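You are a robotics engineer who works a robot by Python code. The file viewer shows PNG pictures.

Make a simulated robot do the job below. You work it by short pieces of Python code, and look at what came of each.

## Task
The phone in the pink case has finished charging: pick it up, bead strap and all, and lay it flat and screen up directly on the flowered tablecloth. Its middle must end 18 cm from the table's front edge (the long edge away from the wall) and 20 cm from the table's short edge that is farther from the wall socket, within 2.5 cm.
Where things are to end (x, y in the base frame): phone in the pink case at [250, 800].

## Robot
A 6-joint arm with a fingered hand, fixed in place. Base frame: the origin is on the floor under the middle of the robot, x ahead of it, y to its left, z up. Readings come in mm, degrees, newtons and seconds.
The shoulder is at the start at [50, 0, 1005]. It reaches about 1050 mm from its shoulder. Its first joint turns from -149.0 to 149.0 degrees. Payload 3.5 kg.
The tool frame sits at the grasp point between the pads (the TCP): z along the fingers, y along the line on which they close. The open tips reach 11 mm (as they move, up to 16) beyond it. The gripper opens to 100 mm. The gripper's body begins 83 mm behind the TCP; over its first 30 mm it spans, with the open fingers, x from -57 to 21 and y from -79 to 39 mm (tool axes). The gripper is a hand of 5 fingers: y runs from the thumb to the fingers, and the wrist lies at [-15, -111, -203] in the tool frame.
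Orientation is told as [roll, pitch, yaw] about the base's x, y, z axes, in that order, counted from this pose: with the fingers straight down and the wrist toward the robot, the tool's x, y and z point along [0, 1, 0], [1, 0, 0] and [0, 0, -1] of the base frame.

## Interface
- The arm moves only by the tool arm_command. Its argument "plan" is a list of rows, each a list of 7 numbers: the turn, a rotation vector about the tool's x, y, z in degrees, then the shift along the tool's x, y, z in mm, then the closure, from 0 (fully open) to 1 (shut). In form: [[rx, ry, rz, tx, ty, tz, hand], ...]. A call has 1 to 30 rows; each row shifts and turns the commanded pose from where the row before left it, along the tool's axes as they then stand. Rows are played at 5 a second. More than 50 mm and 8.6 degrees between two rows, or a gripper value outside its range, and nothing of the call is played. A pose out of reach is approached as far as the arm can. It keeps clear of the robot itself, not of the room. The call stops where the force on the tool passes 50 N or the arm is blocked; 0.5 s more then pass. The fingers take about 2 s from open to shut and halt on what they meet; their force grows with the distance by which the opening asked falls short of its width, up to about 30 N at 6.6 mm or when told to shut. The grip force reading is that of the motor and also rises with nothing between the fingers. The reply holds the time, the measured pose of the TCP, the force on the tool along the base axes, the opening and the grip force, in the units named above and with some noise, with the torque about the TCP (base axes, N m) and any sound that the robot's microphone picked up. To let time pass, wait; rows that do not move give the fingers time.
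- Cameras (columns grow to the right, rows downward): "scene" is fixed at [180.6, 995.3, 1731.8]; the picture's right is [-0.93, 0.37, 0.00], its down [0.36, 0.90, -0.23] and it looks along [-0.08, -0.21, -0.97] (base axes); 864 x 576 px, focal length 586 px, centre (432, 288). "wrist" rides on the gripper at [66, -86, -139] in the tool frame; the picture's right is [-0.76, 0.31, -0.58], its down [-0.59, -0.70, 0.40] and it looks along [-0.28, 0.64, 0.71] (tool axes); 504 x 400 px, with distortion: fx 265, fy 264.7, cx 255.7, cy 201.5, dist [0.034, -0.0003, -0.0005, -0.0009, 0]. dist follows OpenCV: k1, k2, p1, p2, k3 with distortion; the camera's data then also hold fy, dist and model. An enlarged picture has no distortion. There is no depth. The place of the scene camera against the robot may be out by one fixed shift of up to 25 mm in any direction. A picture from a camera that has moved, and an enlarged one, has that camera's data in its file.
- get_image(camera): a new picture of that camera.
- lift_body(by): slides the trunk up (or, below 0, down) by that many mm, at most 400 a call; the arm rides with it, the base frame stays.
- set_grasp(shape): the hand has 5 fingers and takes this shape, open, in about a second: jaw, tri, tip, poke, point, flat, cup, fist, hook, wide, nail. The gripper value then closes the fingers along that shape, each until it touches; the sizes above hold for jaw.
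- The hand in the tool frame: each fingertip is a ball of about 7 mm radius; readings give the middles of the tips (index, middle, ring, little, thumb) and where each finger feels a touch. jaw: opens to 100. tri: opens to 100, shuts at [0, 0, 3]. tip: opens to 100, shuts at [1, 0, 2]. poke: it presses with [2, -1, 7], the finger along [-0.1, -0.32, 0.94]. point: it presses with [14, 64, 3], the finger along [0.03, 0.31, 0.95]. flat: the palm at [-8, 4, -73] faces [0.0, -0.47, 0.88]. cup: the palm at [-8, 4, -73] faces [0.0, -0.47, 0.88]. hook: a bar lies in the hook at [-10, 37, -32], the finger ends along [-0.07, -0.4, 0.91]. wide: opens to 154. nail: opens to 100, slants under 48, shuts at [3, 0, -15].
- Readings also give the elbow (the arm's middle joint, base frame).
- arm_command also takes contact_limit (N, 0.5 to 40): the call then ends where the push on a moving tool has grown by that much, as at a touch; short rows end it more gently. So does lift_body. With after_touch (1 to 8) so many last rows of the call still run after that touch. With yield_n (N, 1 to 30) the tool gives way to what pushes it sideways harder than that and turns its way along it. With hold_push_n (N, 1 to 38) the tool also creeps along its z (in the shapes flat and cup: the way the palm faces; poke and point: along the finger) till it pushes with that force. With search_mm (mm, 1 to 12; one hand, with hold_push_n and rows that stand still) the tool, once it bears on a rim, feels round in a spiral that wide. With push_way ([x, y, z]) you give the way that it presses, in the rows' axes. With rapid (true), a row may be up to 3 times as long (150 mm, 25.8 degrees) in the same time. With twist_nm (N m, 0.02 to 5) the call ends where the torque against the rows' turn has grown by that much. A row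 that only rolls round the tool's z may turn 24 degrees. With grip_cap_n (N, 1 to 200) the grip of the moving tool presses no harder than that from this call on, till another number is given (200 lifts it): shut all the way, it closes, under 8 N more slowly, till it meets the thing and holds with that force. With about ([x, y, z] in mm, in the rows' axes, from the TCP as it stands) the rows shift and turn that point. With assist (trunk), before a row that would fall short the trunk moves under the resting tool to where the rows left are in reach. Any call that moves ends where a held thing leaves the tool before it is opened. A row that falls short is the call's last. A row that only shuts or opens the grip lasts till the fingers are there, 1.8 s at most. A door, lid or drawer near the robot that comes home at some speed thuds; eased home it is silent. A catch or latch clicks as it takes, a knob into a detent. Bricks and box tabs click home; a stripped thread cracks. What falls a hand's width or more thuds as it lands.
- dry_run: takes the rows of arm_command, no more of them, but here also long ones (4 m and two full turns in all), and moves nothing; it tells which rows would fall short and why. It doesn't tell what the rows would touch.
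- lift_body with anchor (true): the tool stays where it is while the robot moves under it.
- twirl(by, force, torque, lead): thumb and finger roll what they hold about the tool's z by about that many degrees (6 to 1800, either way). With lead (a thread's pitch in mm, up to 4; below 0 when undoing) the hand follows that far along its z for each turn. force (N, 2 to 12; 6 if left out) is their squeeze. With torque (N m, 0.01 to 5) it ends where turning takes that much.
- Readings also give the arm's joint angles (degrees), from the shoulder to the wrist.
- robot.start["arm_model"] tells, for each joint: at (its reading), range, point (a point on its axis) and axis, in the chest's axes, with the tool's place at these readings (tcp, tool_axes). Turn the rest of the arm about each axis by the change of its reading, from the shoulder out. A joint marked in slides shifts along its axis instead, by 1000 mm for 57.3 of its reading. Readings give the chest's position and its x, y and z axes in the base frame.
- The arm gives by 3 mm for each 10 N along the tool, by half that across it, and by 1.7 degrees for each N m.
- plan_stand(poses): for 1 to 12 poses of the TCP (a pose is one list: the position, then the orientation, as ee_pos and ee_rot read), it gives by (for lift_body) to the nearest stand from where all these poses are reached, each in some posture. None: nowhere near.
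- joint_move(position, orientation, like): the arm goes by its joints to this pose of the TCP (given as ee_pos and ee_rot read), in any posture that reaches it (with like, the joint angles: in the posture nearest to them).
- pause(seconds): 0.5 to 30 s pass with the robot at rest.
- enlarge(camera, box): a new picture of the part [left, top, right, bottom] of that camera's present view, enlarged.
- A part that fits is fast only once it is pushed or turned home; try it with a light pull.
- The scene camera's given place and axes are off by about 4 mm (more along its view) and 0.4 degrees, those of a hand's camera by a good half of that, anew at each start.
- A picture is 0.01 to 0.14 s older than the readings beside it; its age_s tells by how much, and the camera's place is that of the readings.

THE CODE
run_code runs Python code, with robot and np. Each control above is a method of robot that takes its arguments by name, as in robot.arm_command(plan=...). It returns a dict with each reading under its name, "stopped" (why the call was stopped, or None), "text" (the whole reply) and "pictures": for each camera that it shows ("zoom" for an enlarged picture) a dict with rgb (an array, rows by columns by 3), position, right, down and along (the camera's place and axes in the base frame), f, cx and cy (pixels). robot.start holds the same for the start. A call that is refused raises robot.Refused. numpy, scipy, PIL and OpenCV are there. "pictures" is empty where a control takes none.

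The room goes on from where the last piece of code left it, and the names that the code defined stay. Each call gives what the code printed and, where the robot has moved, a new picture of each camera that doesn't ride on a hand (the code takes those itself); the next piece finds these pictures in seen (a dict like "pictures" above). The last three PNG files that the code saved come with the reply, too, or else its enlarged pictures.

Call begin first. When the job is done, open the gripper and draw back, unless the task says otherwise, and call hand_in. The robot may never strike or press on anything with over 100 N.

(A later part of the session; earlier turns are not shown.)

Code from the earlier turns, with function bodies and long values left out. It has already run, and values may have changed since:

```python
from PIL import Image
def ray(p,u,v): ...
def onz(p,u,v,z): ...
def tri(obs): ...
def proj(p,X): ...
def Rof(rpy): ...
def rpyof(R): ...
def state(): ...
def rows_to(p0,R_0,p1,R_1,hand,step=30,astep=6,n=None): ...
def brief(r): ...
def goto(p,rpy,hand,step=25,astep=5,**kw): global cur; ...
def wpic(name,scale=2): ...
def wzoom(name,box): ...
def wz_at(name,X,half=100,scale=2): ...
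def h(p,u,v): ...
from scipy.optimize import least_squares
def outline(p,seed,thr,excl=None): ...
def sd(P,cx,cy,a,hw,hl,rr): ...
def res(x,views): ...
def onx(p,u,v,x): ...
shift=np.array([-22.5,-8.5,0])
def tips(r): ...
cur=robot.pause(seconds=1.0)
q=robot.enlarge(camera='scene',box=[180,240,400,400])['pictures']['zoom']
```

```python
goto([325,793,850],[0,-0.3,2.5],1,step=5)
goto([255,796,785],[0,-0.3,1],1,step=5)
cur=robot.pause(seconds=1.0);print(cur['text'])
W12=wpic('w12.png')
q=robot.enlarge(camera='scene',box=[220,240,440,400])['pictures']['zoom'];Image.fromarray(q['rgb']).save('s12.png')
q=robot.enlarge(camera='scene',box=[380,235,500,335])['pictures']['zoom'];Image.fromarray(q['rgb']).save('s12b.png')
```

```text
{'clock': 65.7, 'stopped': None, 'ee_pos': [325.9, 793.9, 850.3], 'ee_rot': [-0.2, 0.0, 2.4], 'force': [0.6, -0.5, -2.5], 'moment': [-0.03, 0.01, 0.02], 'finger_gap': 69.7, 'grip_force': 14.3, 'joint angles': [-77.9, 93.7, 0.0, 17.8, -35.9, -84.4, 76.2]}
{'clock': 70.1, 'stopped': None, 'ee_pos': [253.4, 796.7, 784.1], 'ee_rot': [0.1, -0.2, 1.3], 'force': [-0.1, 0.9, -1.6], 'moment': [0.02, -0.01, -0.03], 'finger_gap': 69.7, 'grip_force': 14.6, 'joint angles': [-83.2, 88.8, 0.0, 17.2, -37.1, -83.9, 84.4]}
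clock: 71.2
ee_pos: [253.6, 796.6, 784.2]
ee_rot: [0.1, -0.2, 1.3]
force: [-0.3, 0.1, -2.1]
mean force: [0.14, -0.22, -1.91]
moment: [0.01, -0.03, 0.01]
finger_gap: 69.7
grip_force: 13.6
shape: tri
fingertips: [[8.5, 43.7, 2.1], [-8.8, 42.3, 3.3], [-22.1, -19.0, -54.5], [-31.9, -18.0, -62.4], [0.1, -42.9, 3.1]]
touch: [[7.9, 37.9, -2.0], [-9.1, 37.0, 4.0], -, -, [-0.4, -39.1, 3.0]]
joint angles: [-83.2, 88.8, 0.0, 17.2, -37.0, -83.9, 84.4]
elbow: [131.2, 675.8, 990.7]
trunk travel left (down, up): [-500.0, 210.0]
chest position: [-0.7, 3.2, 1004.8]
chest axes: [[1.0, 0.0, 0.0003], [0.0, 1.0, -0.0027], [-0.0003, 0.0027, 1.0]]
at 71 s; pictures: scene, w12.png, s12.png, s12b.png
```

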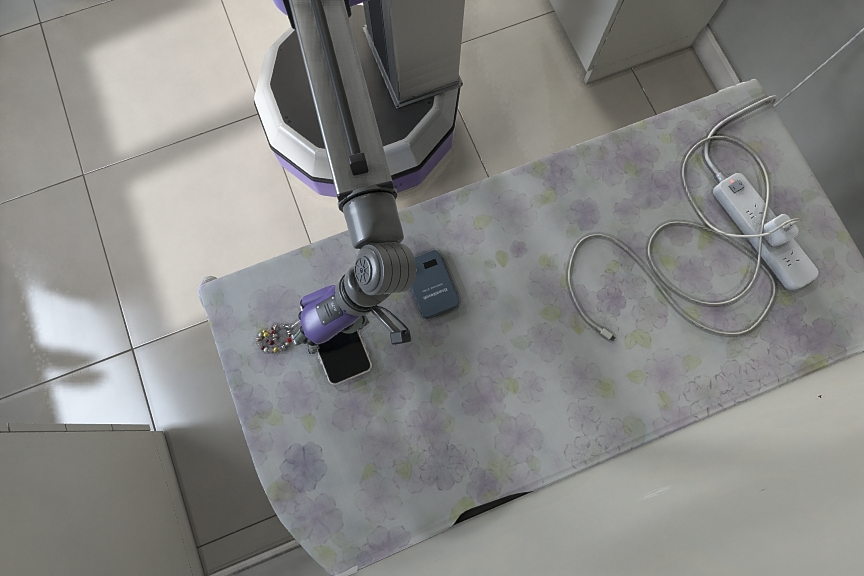

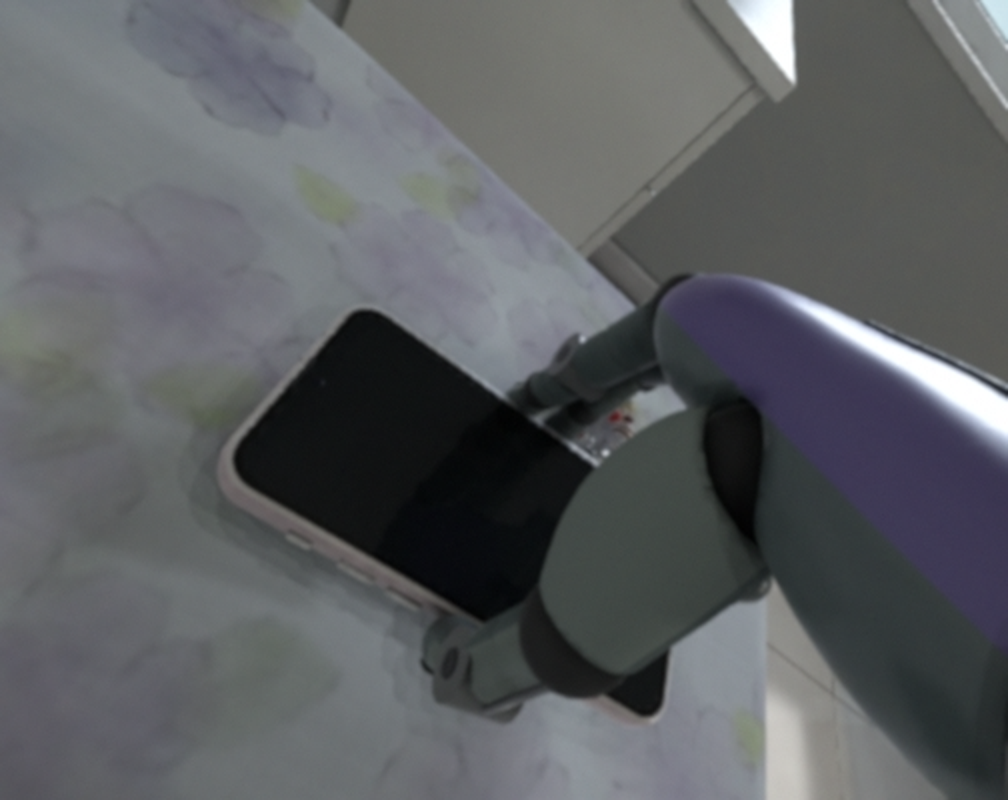

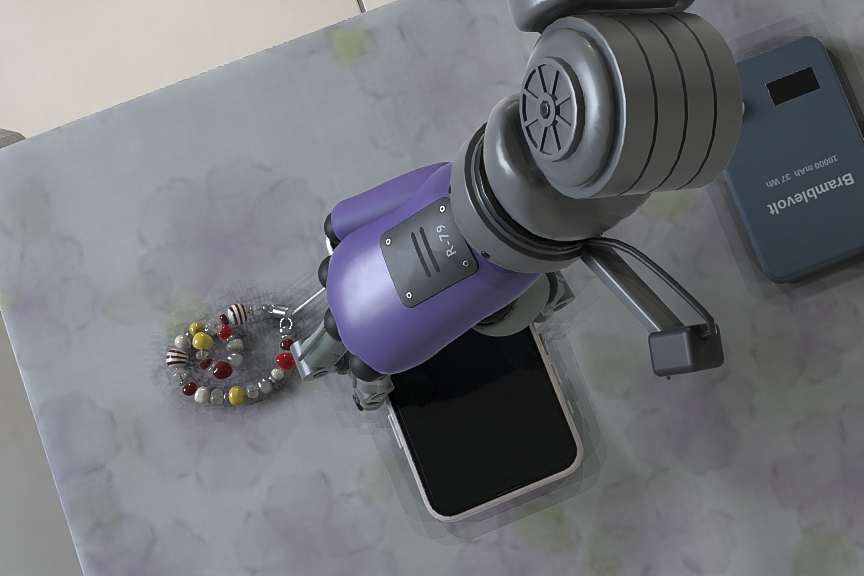

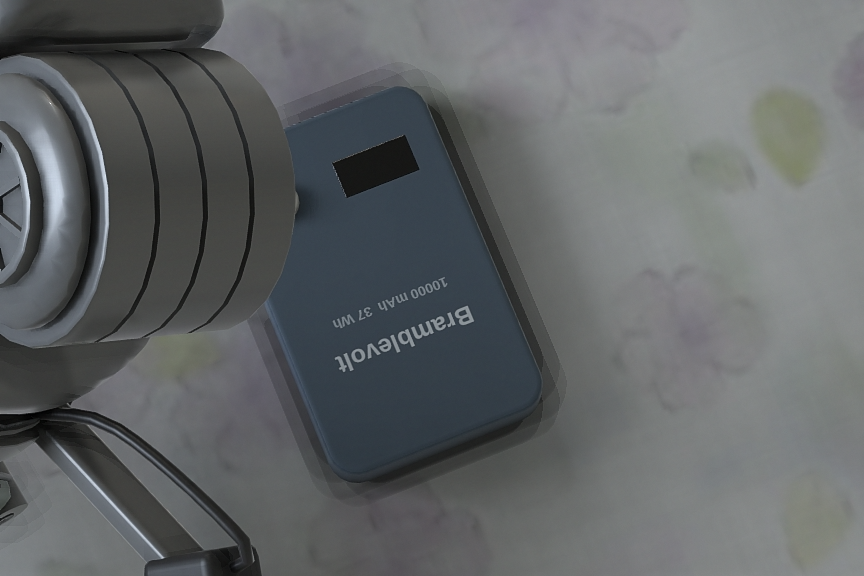

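```python
goto([250,796.5,772],[0,-0.3,1],1,step=4)
cur=robot.arm_command(plan=[[0,0,0,0,0,0.8,1]]*20,contact_limit=2.5)
print(cur['text'])
cur=robot.pause(seconds=1.0);print(cur['text']);print(tips(cur).round(1))
W13=wpic('w13.png')
```

```text
{'clock': 72.3, 'stopped': None, 'ee_pos': [250.4, 795.1, 770.8], 'ee_rot': [0.0, -0.4, 0.9], 'force': [0.0, 0.2, -2.4], 'moment': [-0.02, -0.02, -0.01], 'finger_gap': 70.1, 'grip_force': 14.2, 'joint angles': [-83.5, 87.9, 0.0, 17.3, -37.2, -83.7, 85.5]}
clock: 75.6
ee_pos: [250.8, 794.8, 763.2]
ee_rot: [0.1, -0.4, 0.9]
force: [-1.3, -0.3, -2.8]
moment: [0.0, 0.01, -0.01]
finger_gap: 68.8
grip_force: 13.8
shape: tri
fingertips: [[7.7, 42.6, 3.0], [-9.3, 41.6, 3.3], [-22.1, -19.0, -54.5], [-31.9, -18.0, -62.4], [0.1, -42.9, 3.1]]
touch: [[9.1, 37.1, -2.5], [-7.9, 36.9, 3.8], -, -, [0.2, -38.0, 2.9]]
joint angles: [-83.5, 87.3, 0.0, 17.3, -37.2, -83.2, 85.9]
elbow: [126.6, 674.5, 972.4]
joints allow a turn about the tool's z of: [10.0, -150.0]
trunk travel left (down, up): [-500.0, 210.0]
chest position: [-0.7, 3.2, 1004.7]
chest axes: [[1.0, 0.0, 0.0003], [0.0, 1.0, -0.0027], [-0.0003, 0.0027, 1.0]]
stopped in row 14: the force on the tool changed by as much as was asked; the commanded pose now lies on the row's line, as far along as the tool got
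clock: 76.6
ee_pos: [250.8, 794.8, 763.3]
ee_rot: [0.1, -0.4, 0.9]
force: [-0.6, -0.8, -2.3]
mean force: [0.05, -0.08, -2.12]
moment: [0.02, 0.0, 0.02]
finger_gap: 68.9
grip_force: 14.0
shape: tri
fingertips: [[7.7, 42.6, 3.0], [-9.3, 41.6, 3.3], [-22.1, -19.0, -54.5], [-31.9, -18.0, -62.4], [0.1, -42.9, 3.1]]
touch: [[9.1, 37.1, -3.2], [-9.2, 37.0, 4.4], -, -, [0.4, -38.2, 2.6]]
joint angles: [-83.5, 87.3, 0.0, 17.3, -37.2, -83.2, 85.9]
elbow: [126.6, 674.5, 972.4]
trunk travel left (down, up): [-500.0, 210.0]
chest position: [-0.7, 3.2, 1004.8]
chest axes: [[1.0, 0.0, 0.0003], [0.0, 1.0, -0.0027], [-0.0003, 0.0027, 1.0]]
[[293.3 803.2 760.6]
 [292.6 786.2 760.3]
 [231.8 772.3 817.6]
 [232.9 762.5 825.5]
 [207.9 794.2 759.9]]
at 77 s; pictures: scene, w13.png
```

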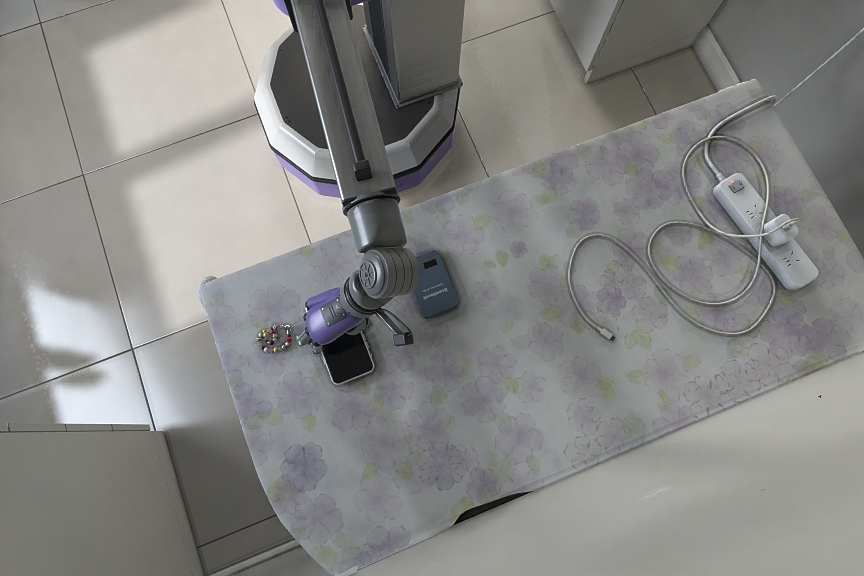

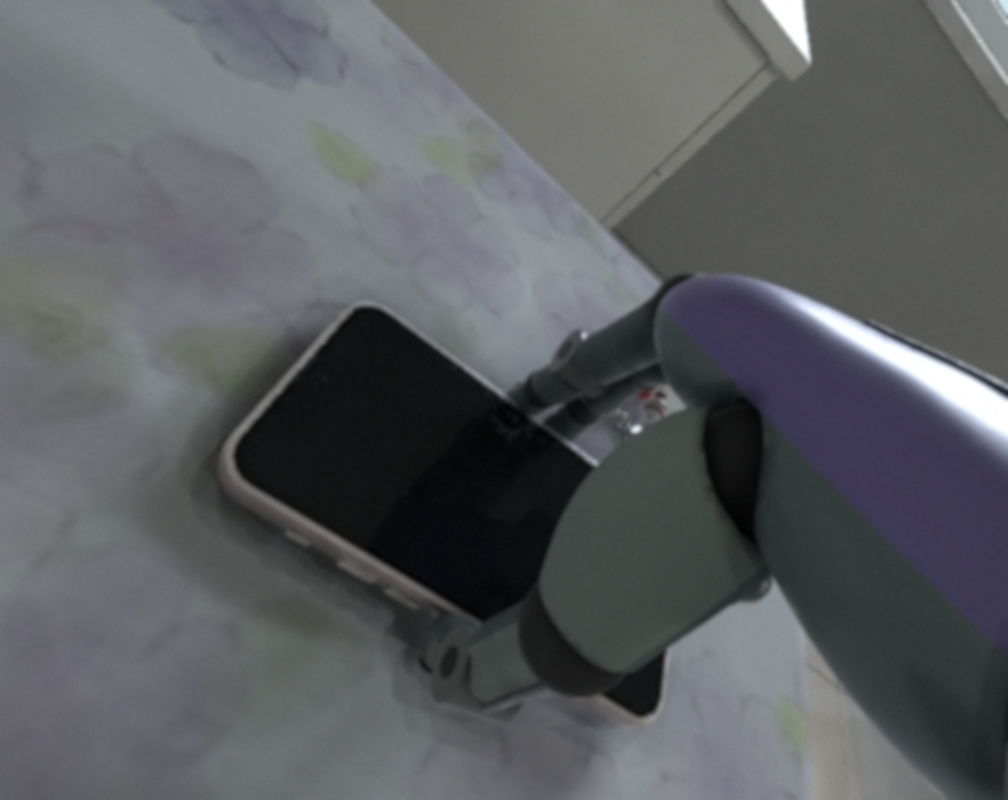

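```python
import re
def meanf(r):
    return r.get('mean force')
for i in range(6):
    cur=robot.arm_command(plan=[[0,0,0,0,0,0.6,1]]+[[0,0,0,0,0,0,1]]*4)
    print(cur['ee_pos'],meanf(cur),cur['moment'],cur.get('heard'))
    if meanf(cur)[2]>-0.2: break
print(cur['text'])
```

```text
[251.3, 795.2, 762.9] [-0.6, -0.09, -0.91] [0.0, 0.03, 0.03] None
[251.1, 795.5, 763.0] [-0.4, 0.69, 2.37] [0.02, 0.2, -0.02] None
clock: 79.2
ee_pos: [251.1, 795.5, 763.0]
ee_rot: [0.2, 0.0, 0.7]
force: [0.2, 0.8, 2.1]
mean force: [-0.4, 0.69, 2.37]
moment: [0.02, 0.2, -0.02]
finger_gap: 68.8
grip_force: 14.0
shape: tri
fingertips: [[7.7, 42.6, 3.0], [-9.3, 41.6, 3.3], [-22.1, -19.0, -54.5], [-31.9, -18.0, -62.4], [0.0, -43.4, 2.9]]
touch: [[8.9, 37.6, -3.1], [-10.2, 36.8, 4.3], -, -, [-0.5, -38.8, 3.1]]
joint angles: [-83.3, 87.3, 0.0, 17.3, -36.8, -83.1, 85.8]
elbow: [129.4, 675.7, 972.1]
joints allow a turn about the tool's z of: [10.0, -150.0]
trunk travel left (down, up): [-500.0, 210.0]
chest position: [-0.8, 2.9, 1004.8]
chest axes: [[1.0, 0.0, 0.0004], [0.0, 1.0, -0.0024], [-0.0004, 0.0024, 1.0]]
at 79 s; pictures: scene
```

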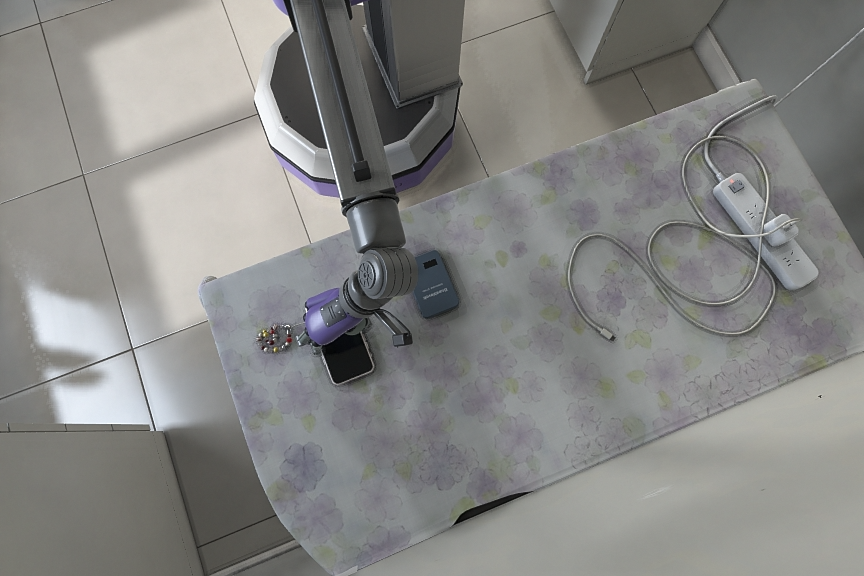

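```python
cur=robot.arm_command(plan=[[0,0,0,0,0,0,c] for c in (0.4,0.36,0.33,0.3,0.28,0.26,0.24,0.22,0.2,0.17,0.14,0.12,0.12,0.12)])
print(cur['text'])
W14=wpic('w14.png')
if cur['finger_gap']>82:
    cur=robot.arm_command(plan=[[0,0,0,0,0,-3,0.12]]*6+[[0,0,0,0,0,-10,0.12]]*5+[[0,0,0,0,0,0,0]]*3)
    print(cur['text'])
    W15=wpic('w15.png')
```

```text
clock: 82.8
ee_pos: [251.2, 795.7, 763.2]
ee_rot: [0.1, 0.0, 0.7]
force: [-0.2, 0.5, -0.1]
mean force: [0.31, -0.17, -0.32]
moment: [-0.01, 0.04, -0.01]
finger_gap: 88.6
grip_force: 0.0
shape: tri
fingertips: [[8.6, 49.7, 1.7], [-9.7, 49.6, 3.8], [-24.1, -15.3, -40.6], [-32.0, -16.0, -48.3], [0.4, -51.7, 2.8]]
joint angles: [-83.3, 87.3, 0.0, 17.4, -36.9, -83.2, 85.7]
elbow: [128.4, 677.8, 972.3]
joints allow a turn about the tool's z of: [10.0, -150.0]
trunk travel left (down, up): [-500.0, 210.0]
chest position: [-0.7, 3.1, 1004.8]
chest axes: [[1.0, 0.0, 0.0003], [0.0, 1.0, -0.0025], [-0.0003, 0.0025, 1.0]]
clock: 85.9
ee_pos: [250.7, 795.3, 831.7]
ee_rot: [-0.3, -0.5, 0.9]
force: [0.2, -0.6, -0.3]
mean force: [0.05, -0.14, 0.16]
moment: [0.0, -0.02, 0.01]
finger_gap: 100.2
grip_force: 0.1
shape: tri
fingertips: [[8.9, 56.0, 0.3], [-8.9, 57.1, 3.9], [-24.1, -15.3, -40.6], [-32.0, -16.0, -48.3], [-0.2, -57.7, 3.0]]
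joint angles: [-83.5, 92.2, 0.0, 17.3, -37.1, -87.3, 82.8]
elbow: [128.2, 678.0, 1030.7]
joints allow a turn about the tool's z of: [10.0, -150.0]
trunk travel left (down, up): [-500.0, 210.0]
chest position: [-0.7, 3.1, 1004.8]
chest axes: [[1.0, 0.0, 0.0003], [0.0, 1.0, -0.0025], [-0.0003, 0.0025, 1.0]]
at 86 s; pictures: scene, w14.png, w15.png
```

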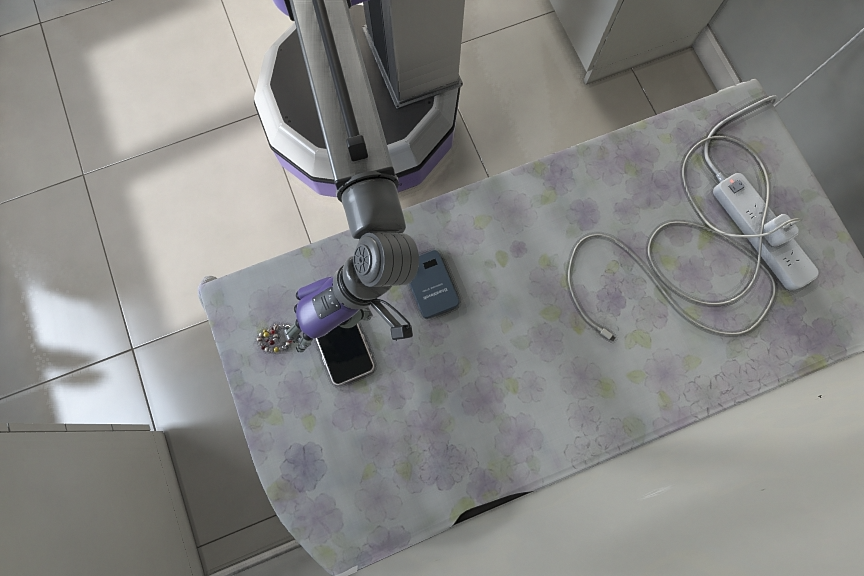

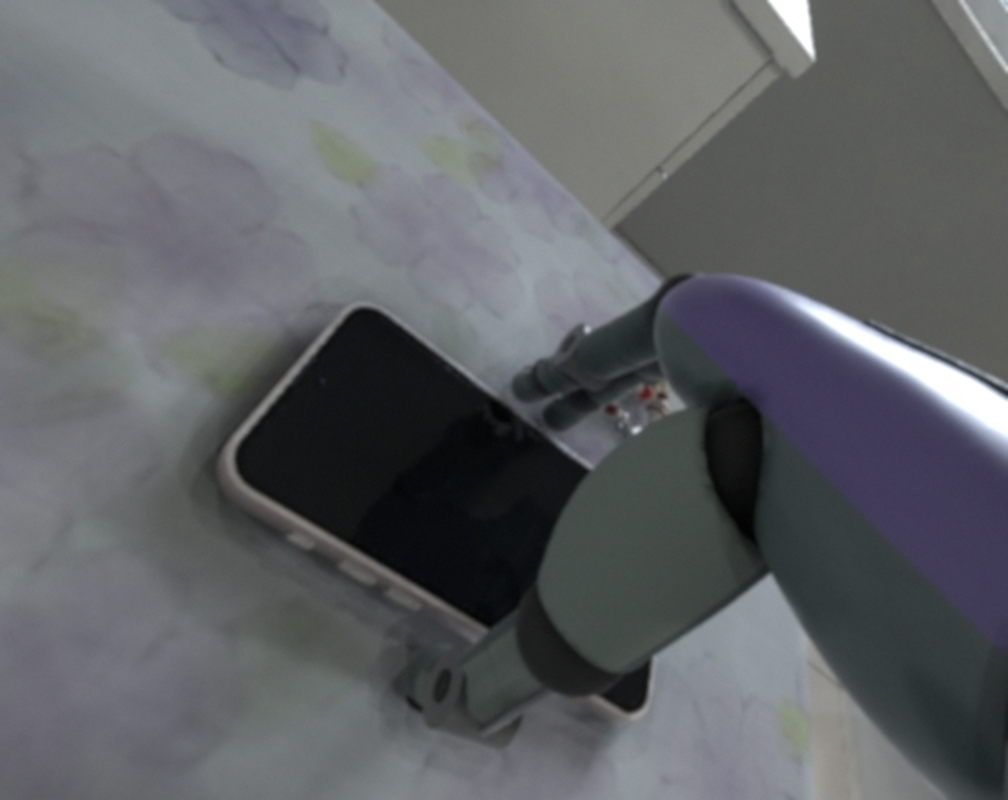

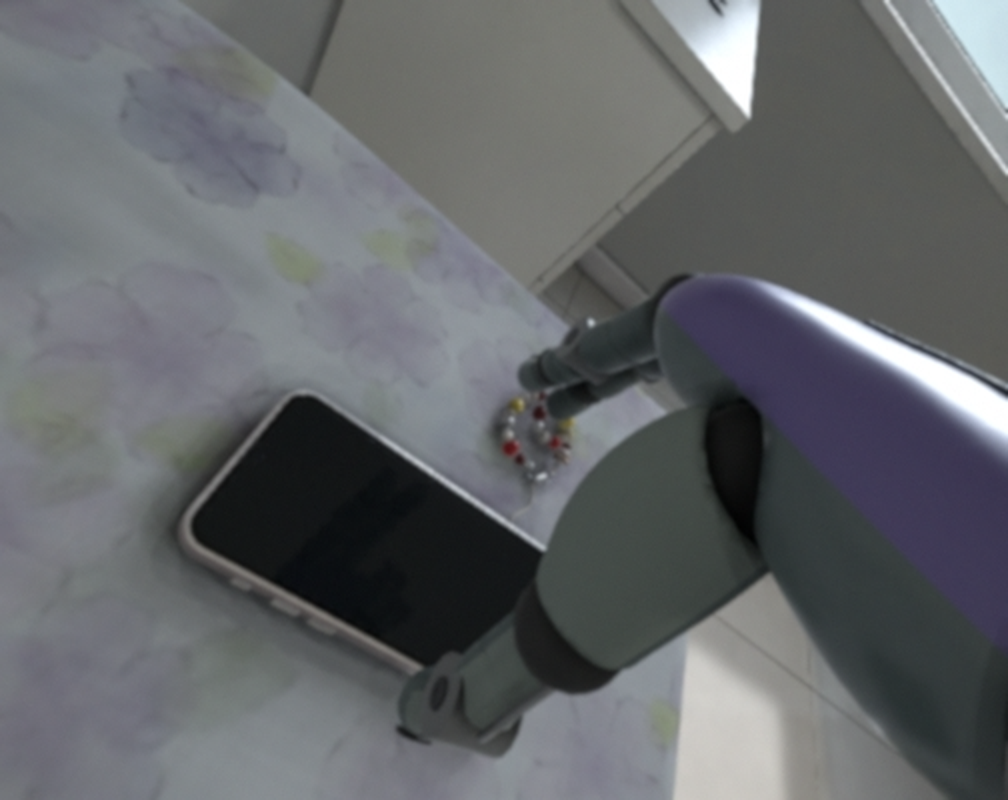

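```python
goto([200,720,880],[0,0,0],0)
Wa,Za=wz_at('za.png',[250,800,760],110)
goto([130,720,860],[0,0,0],0)
Wb,Zb=wz_at('zb.png',[250,800,760],100)
goto([-20,600,990],[0,0,0],0)
Zs=robot.enlarge(camera='scene',box=[230,230,485,400])['pictures']['zoom'];Image.fromarray(Zs['rgb']).save('zs.png')
def seed(p): return tuple(int(a) for a in proj(p,[250,800,762]))
vs=[(Za,outline(Za,seed(Za),45)),(Zb,outline(Zb,seed(Zb),45))]
g=least_squares(lambda x:res([x[0],x[1],x[2],35.3,71.5,8,x[3]],vs),[250,800,0,762],loss='soft_l1',f_scale=.5,x_scale=[1,1,.01,1]);print('wrist',g.x,np.degrees(g.x[2]),np.median(abs(g.fun)))
cs=outline(Zs,tuple(int(a) for a in proj(Zs,[273,808,762])),60)
g=least_squares(lambda x:res([*x,763],[(Zs,cs)]),[273,808,0,36,74,9],loss='soft_l1',f_scale=.5,x_scale=[1,1,.01,1,1,1]);print('scene',g.x[:2]+shift[:2],g.x[3:],np.degrees(g.x[2]))
```

```text
{'clock': 87.3, 'stopped': None, 'ee_pos': [199.7, 718.8, 877.4], 'ee_rot': [0.2, -0.1, -0.1], 'force': [0.4, -1.0, 0.9], 'moment': [0.05, 0.02, -0.02], 'finger_gap': 100.3, 'grip_force': 0.1, 'joint angles': [-86.8, 96.2, 0.0, 13.0, -37.1, -92.8, 84.0]}
{'clock': 88.4, 'stopped': None, 'ee_pos': [129.8, 721.2, 859.7], 'ee_rot': [0.1, -0.1, -0.1], 'force': [-0.2, -0.3, -0.1], 'moment': [0.02, 0.01, -0.03], 'finger_gap': 100.3, 'grip_force': 0.0, 'joint angles': [-92.5, 94.8, 0.0, 13.0, -37.3, -95.2, 89.4]}
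{'clock': 91.0, 'stopped': None, 'ee_pos': [-17.4, 601.4, 993.1], 'ee_rot': [0.0, 0.3, 0.0], 'force': [1.3, 0.2, 0.4], 'moment': [0.01, -0.01, 0.0], 'finger_gap': 100.3, 'grip_force': 0.0, 'joint angles': [-106.9, 107.5, 0.0, 9.1, -38.6, -113.9, 92.8]}
wrist [2.48897070e+02 7.97554953e+02 2.18201324e-02 7.63393525e+02] 1.250201494564362 0.6200357871475148
scene [248.59178057 796.79865614] [34.45186321 71.34603273  8.94476097] 1.0108749981524965
at 91 s; pictures: scene, za.png, zb.png, zs.png
```

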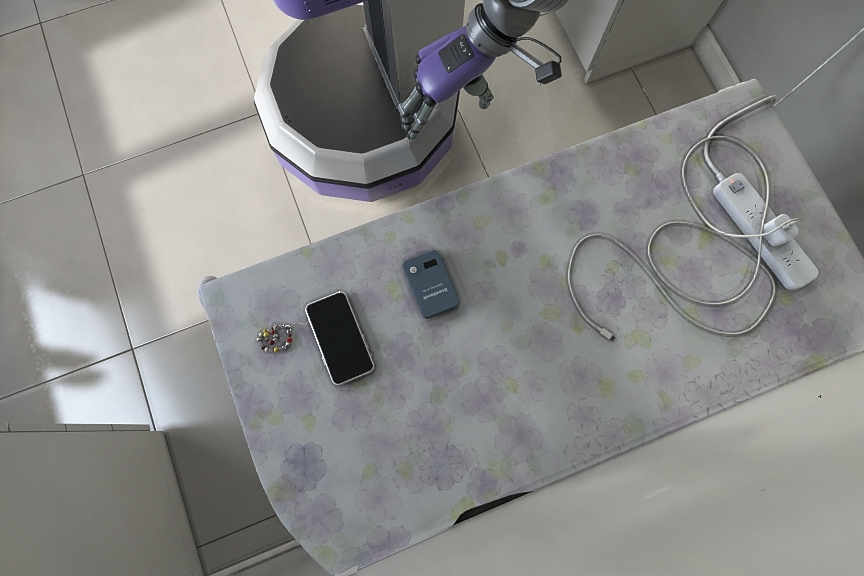

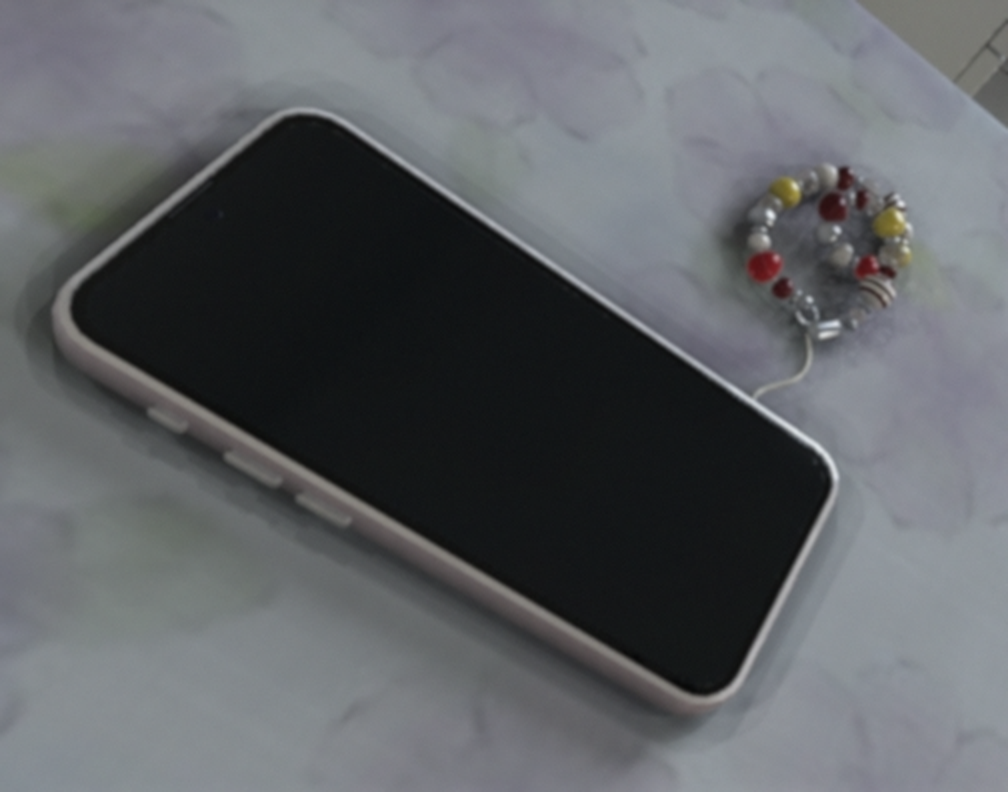

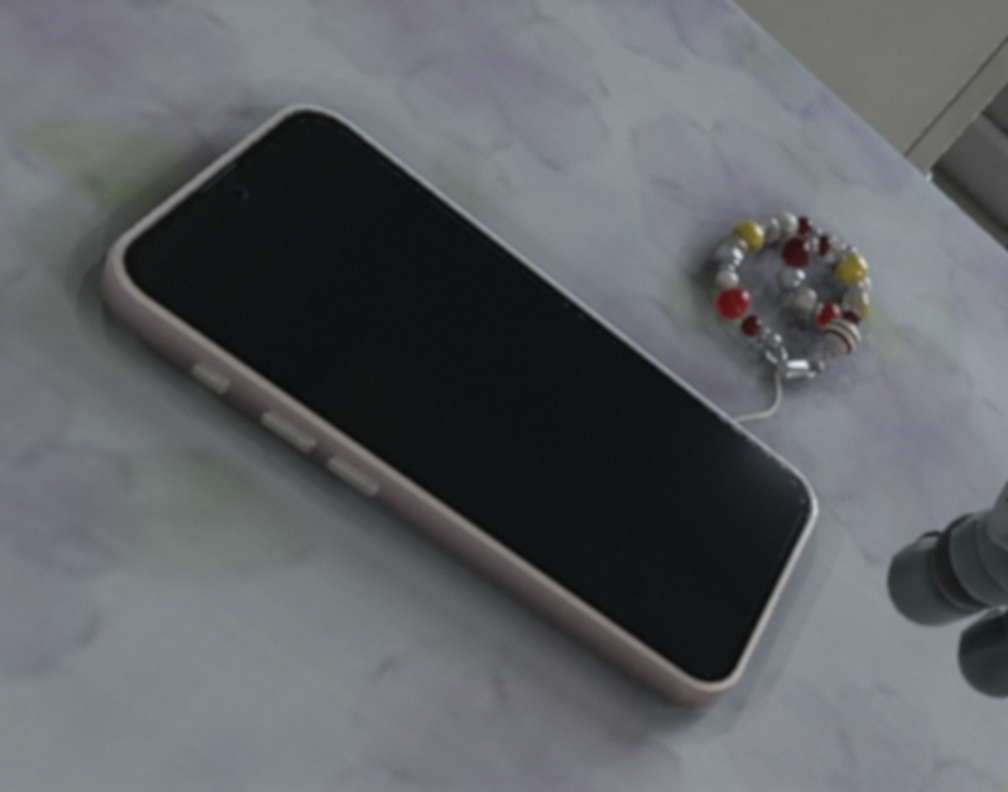

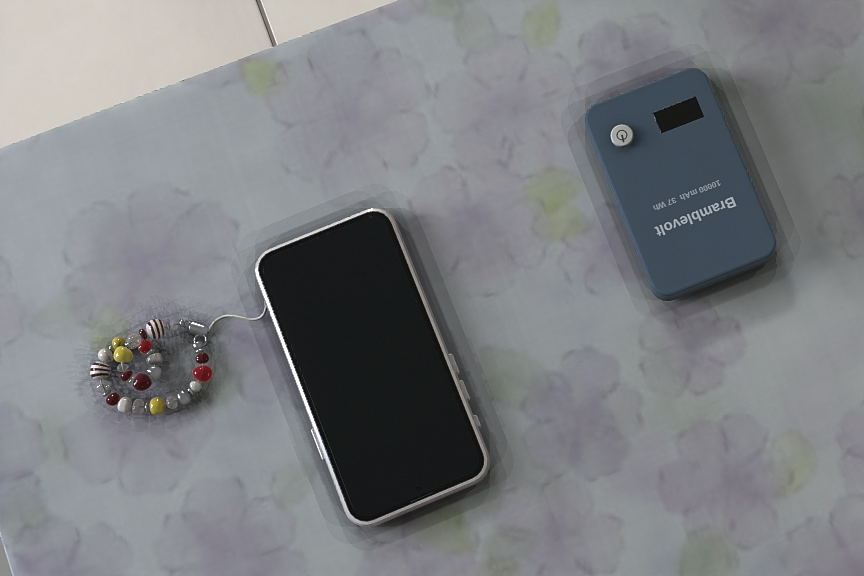

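Request:
hand_in()

```text
Handed in.
```

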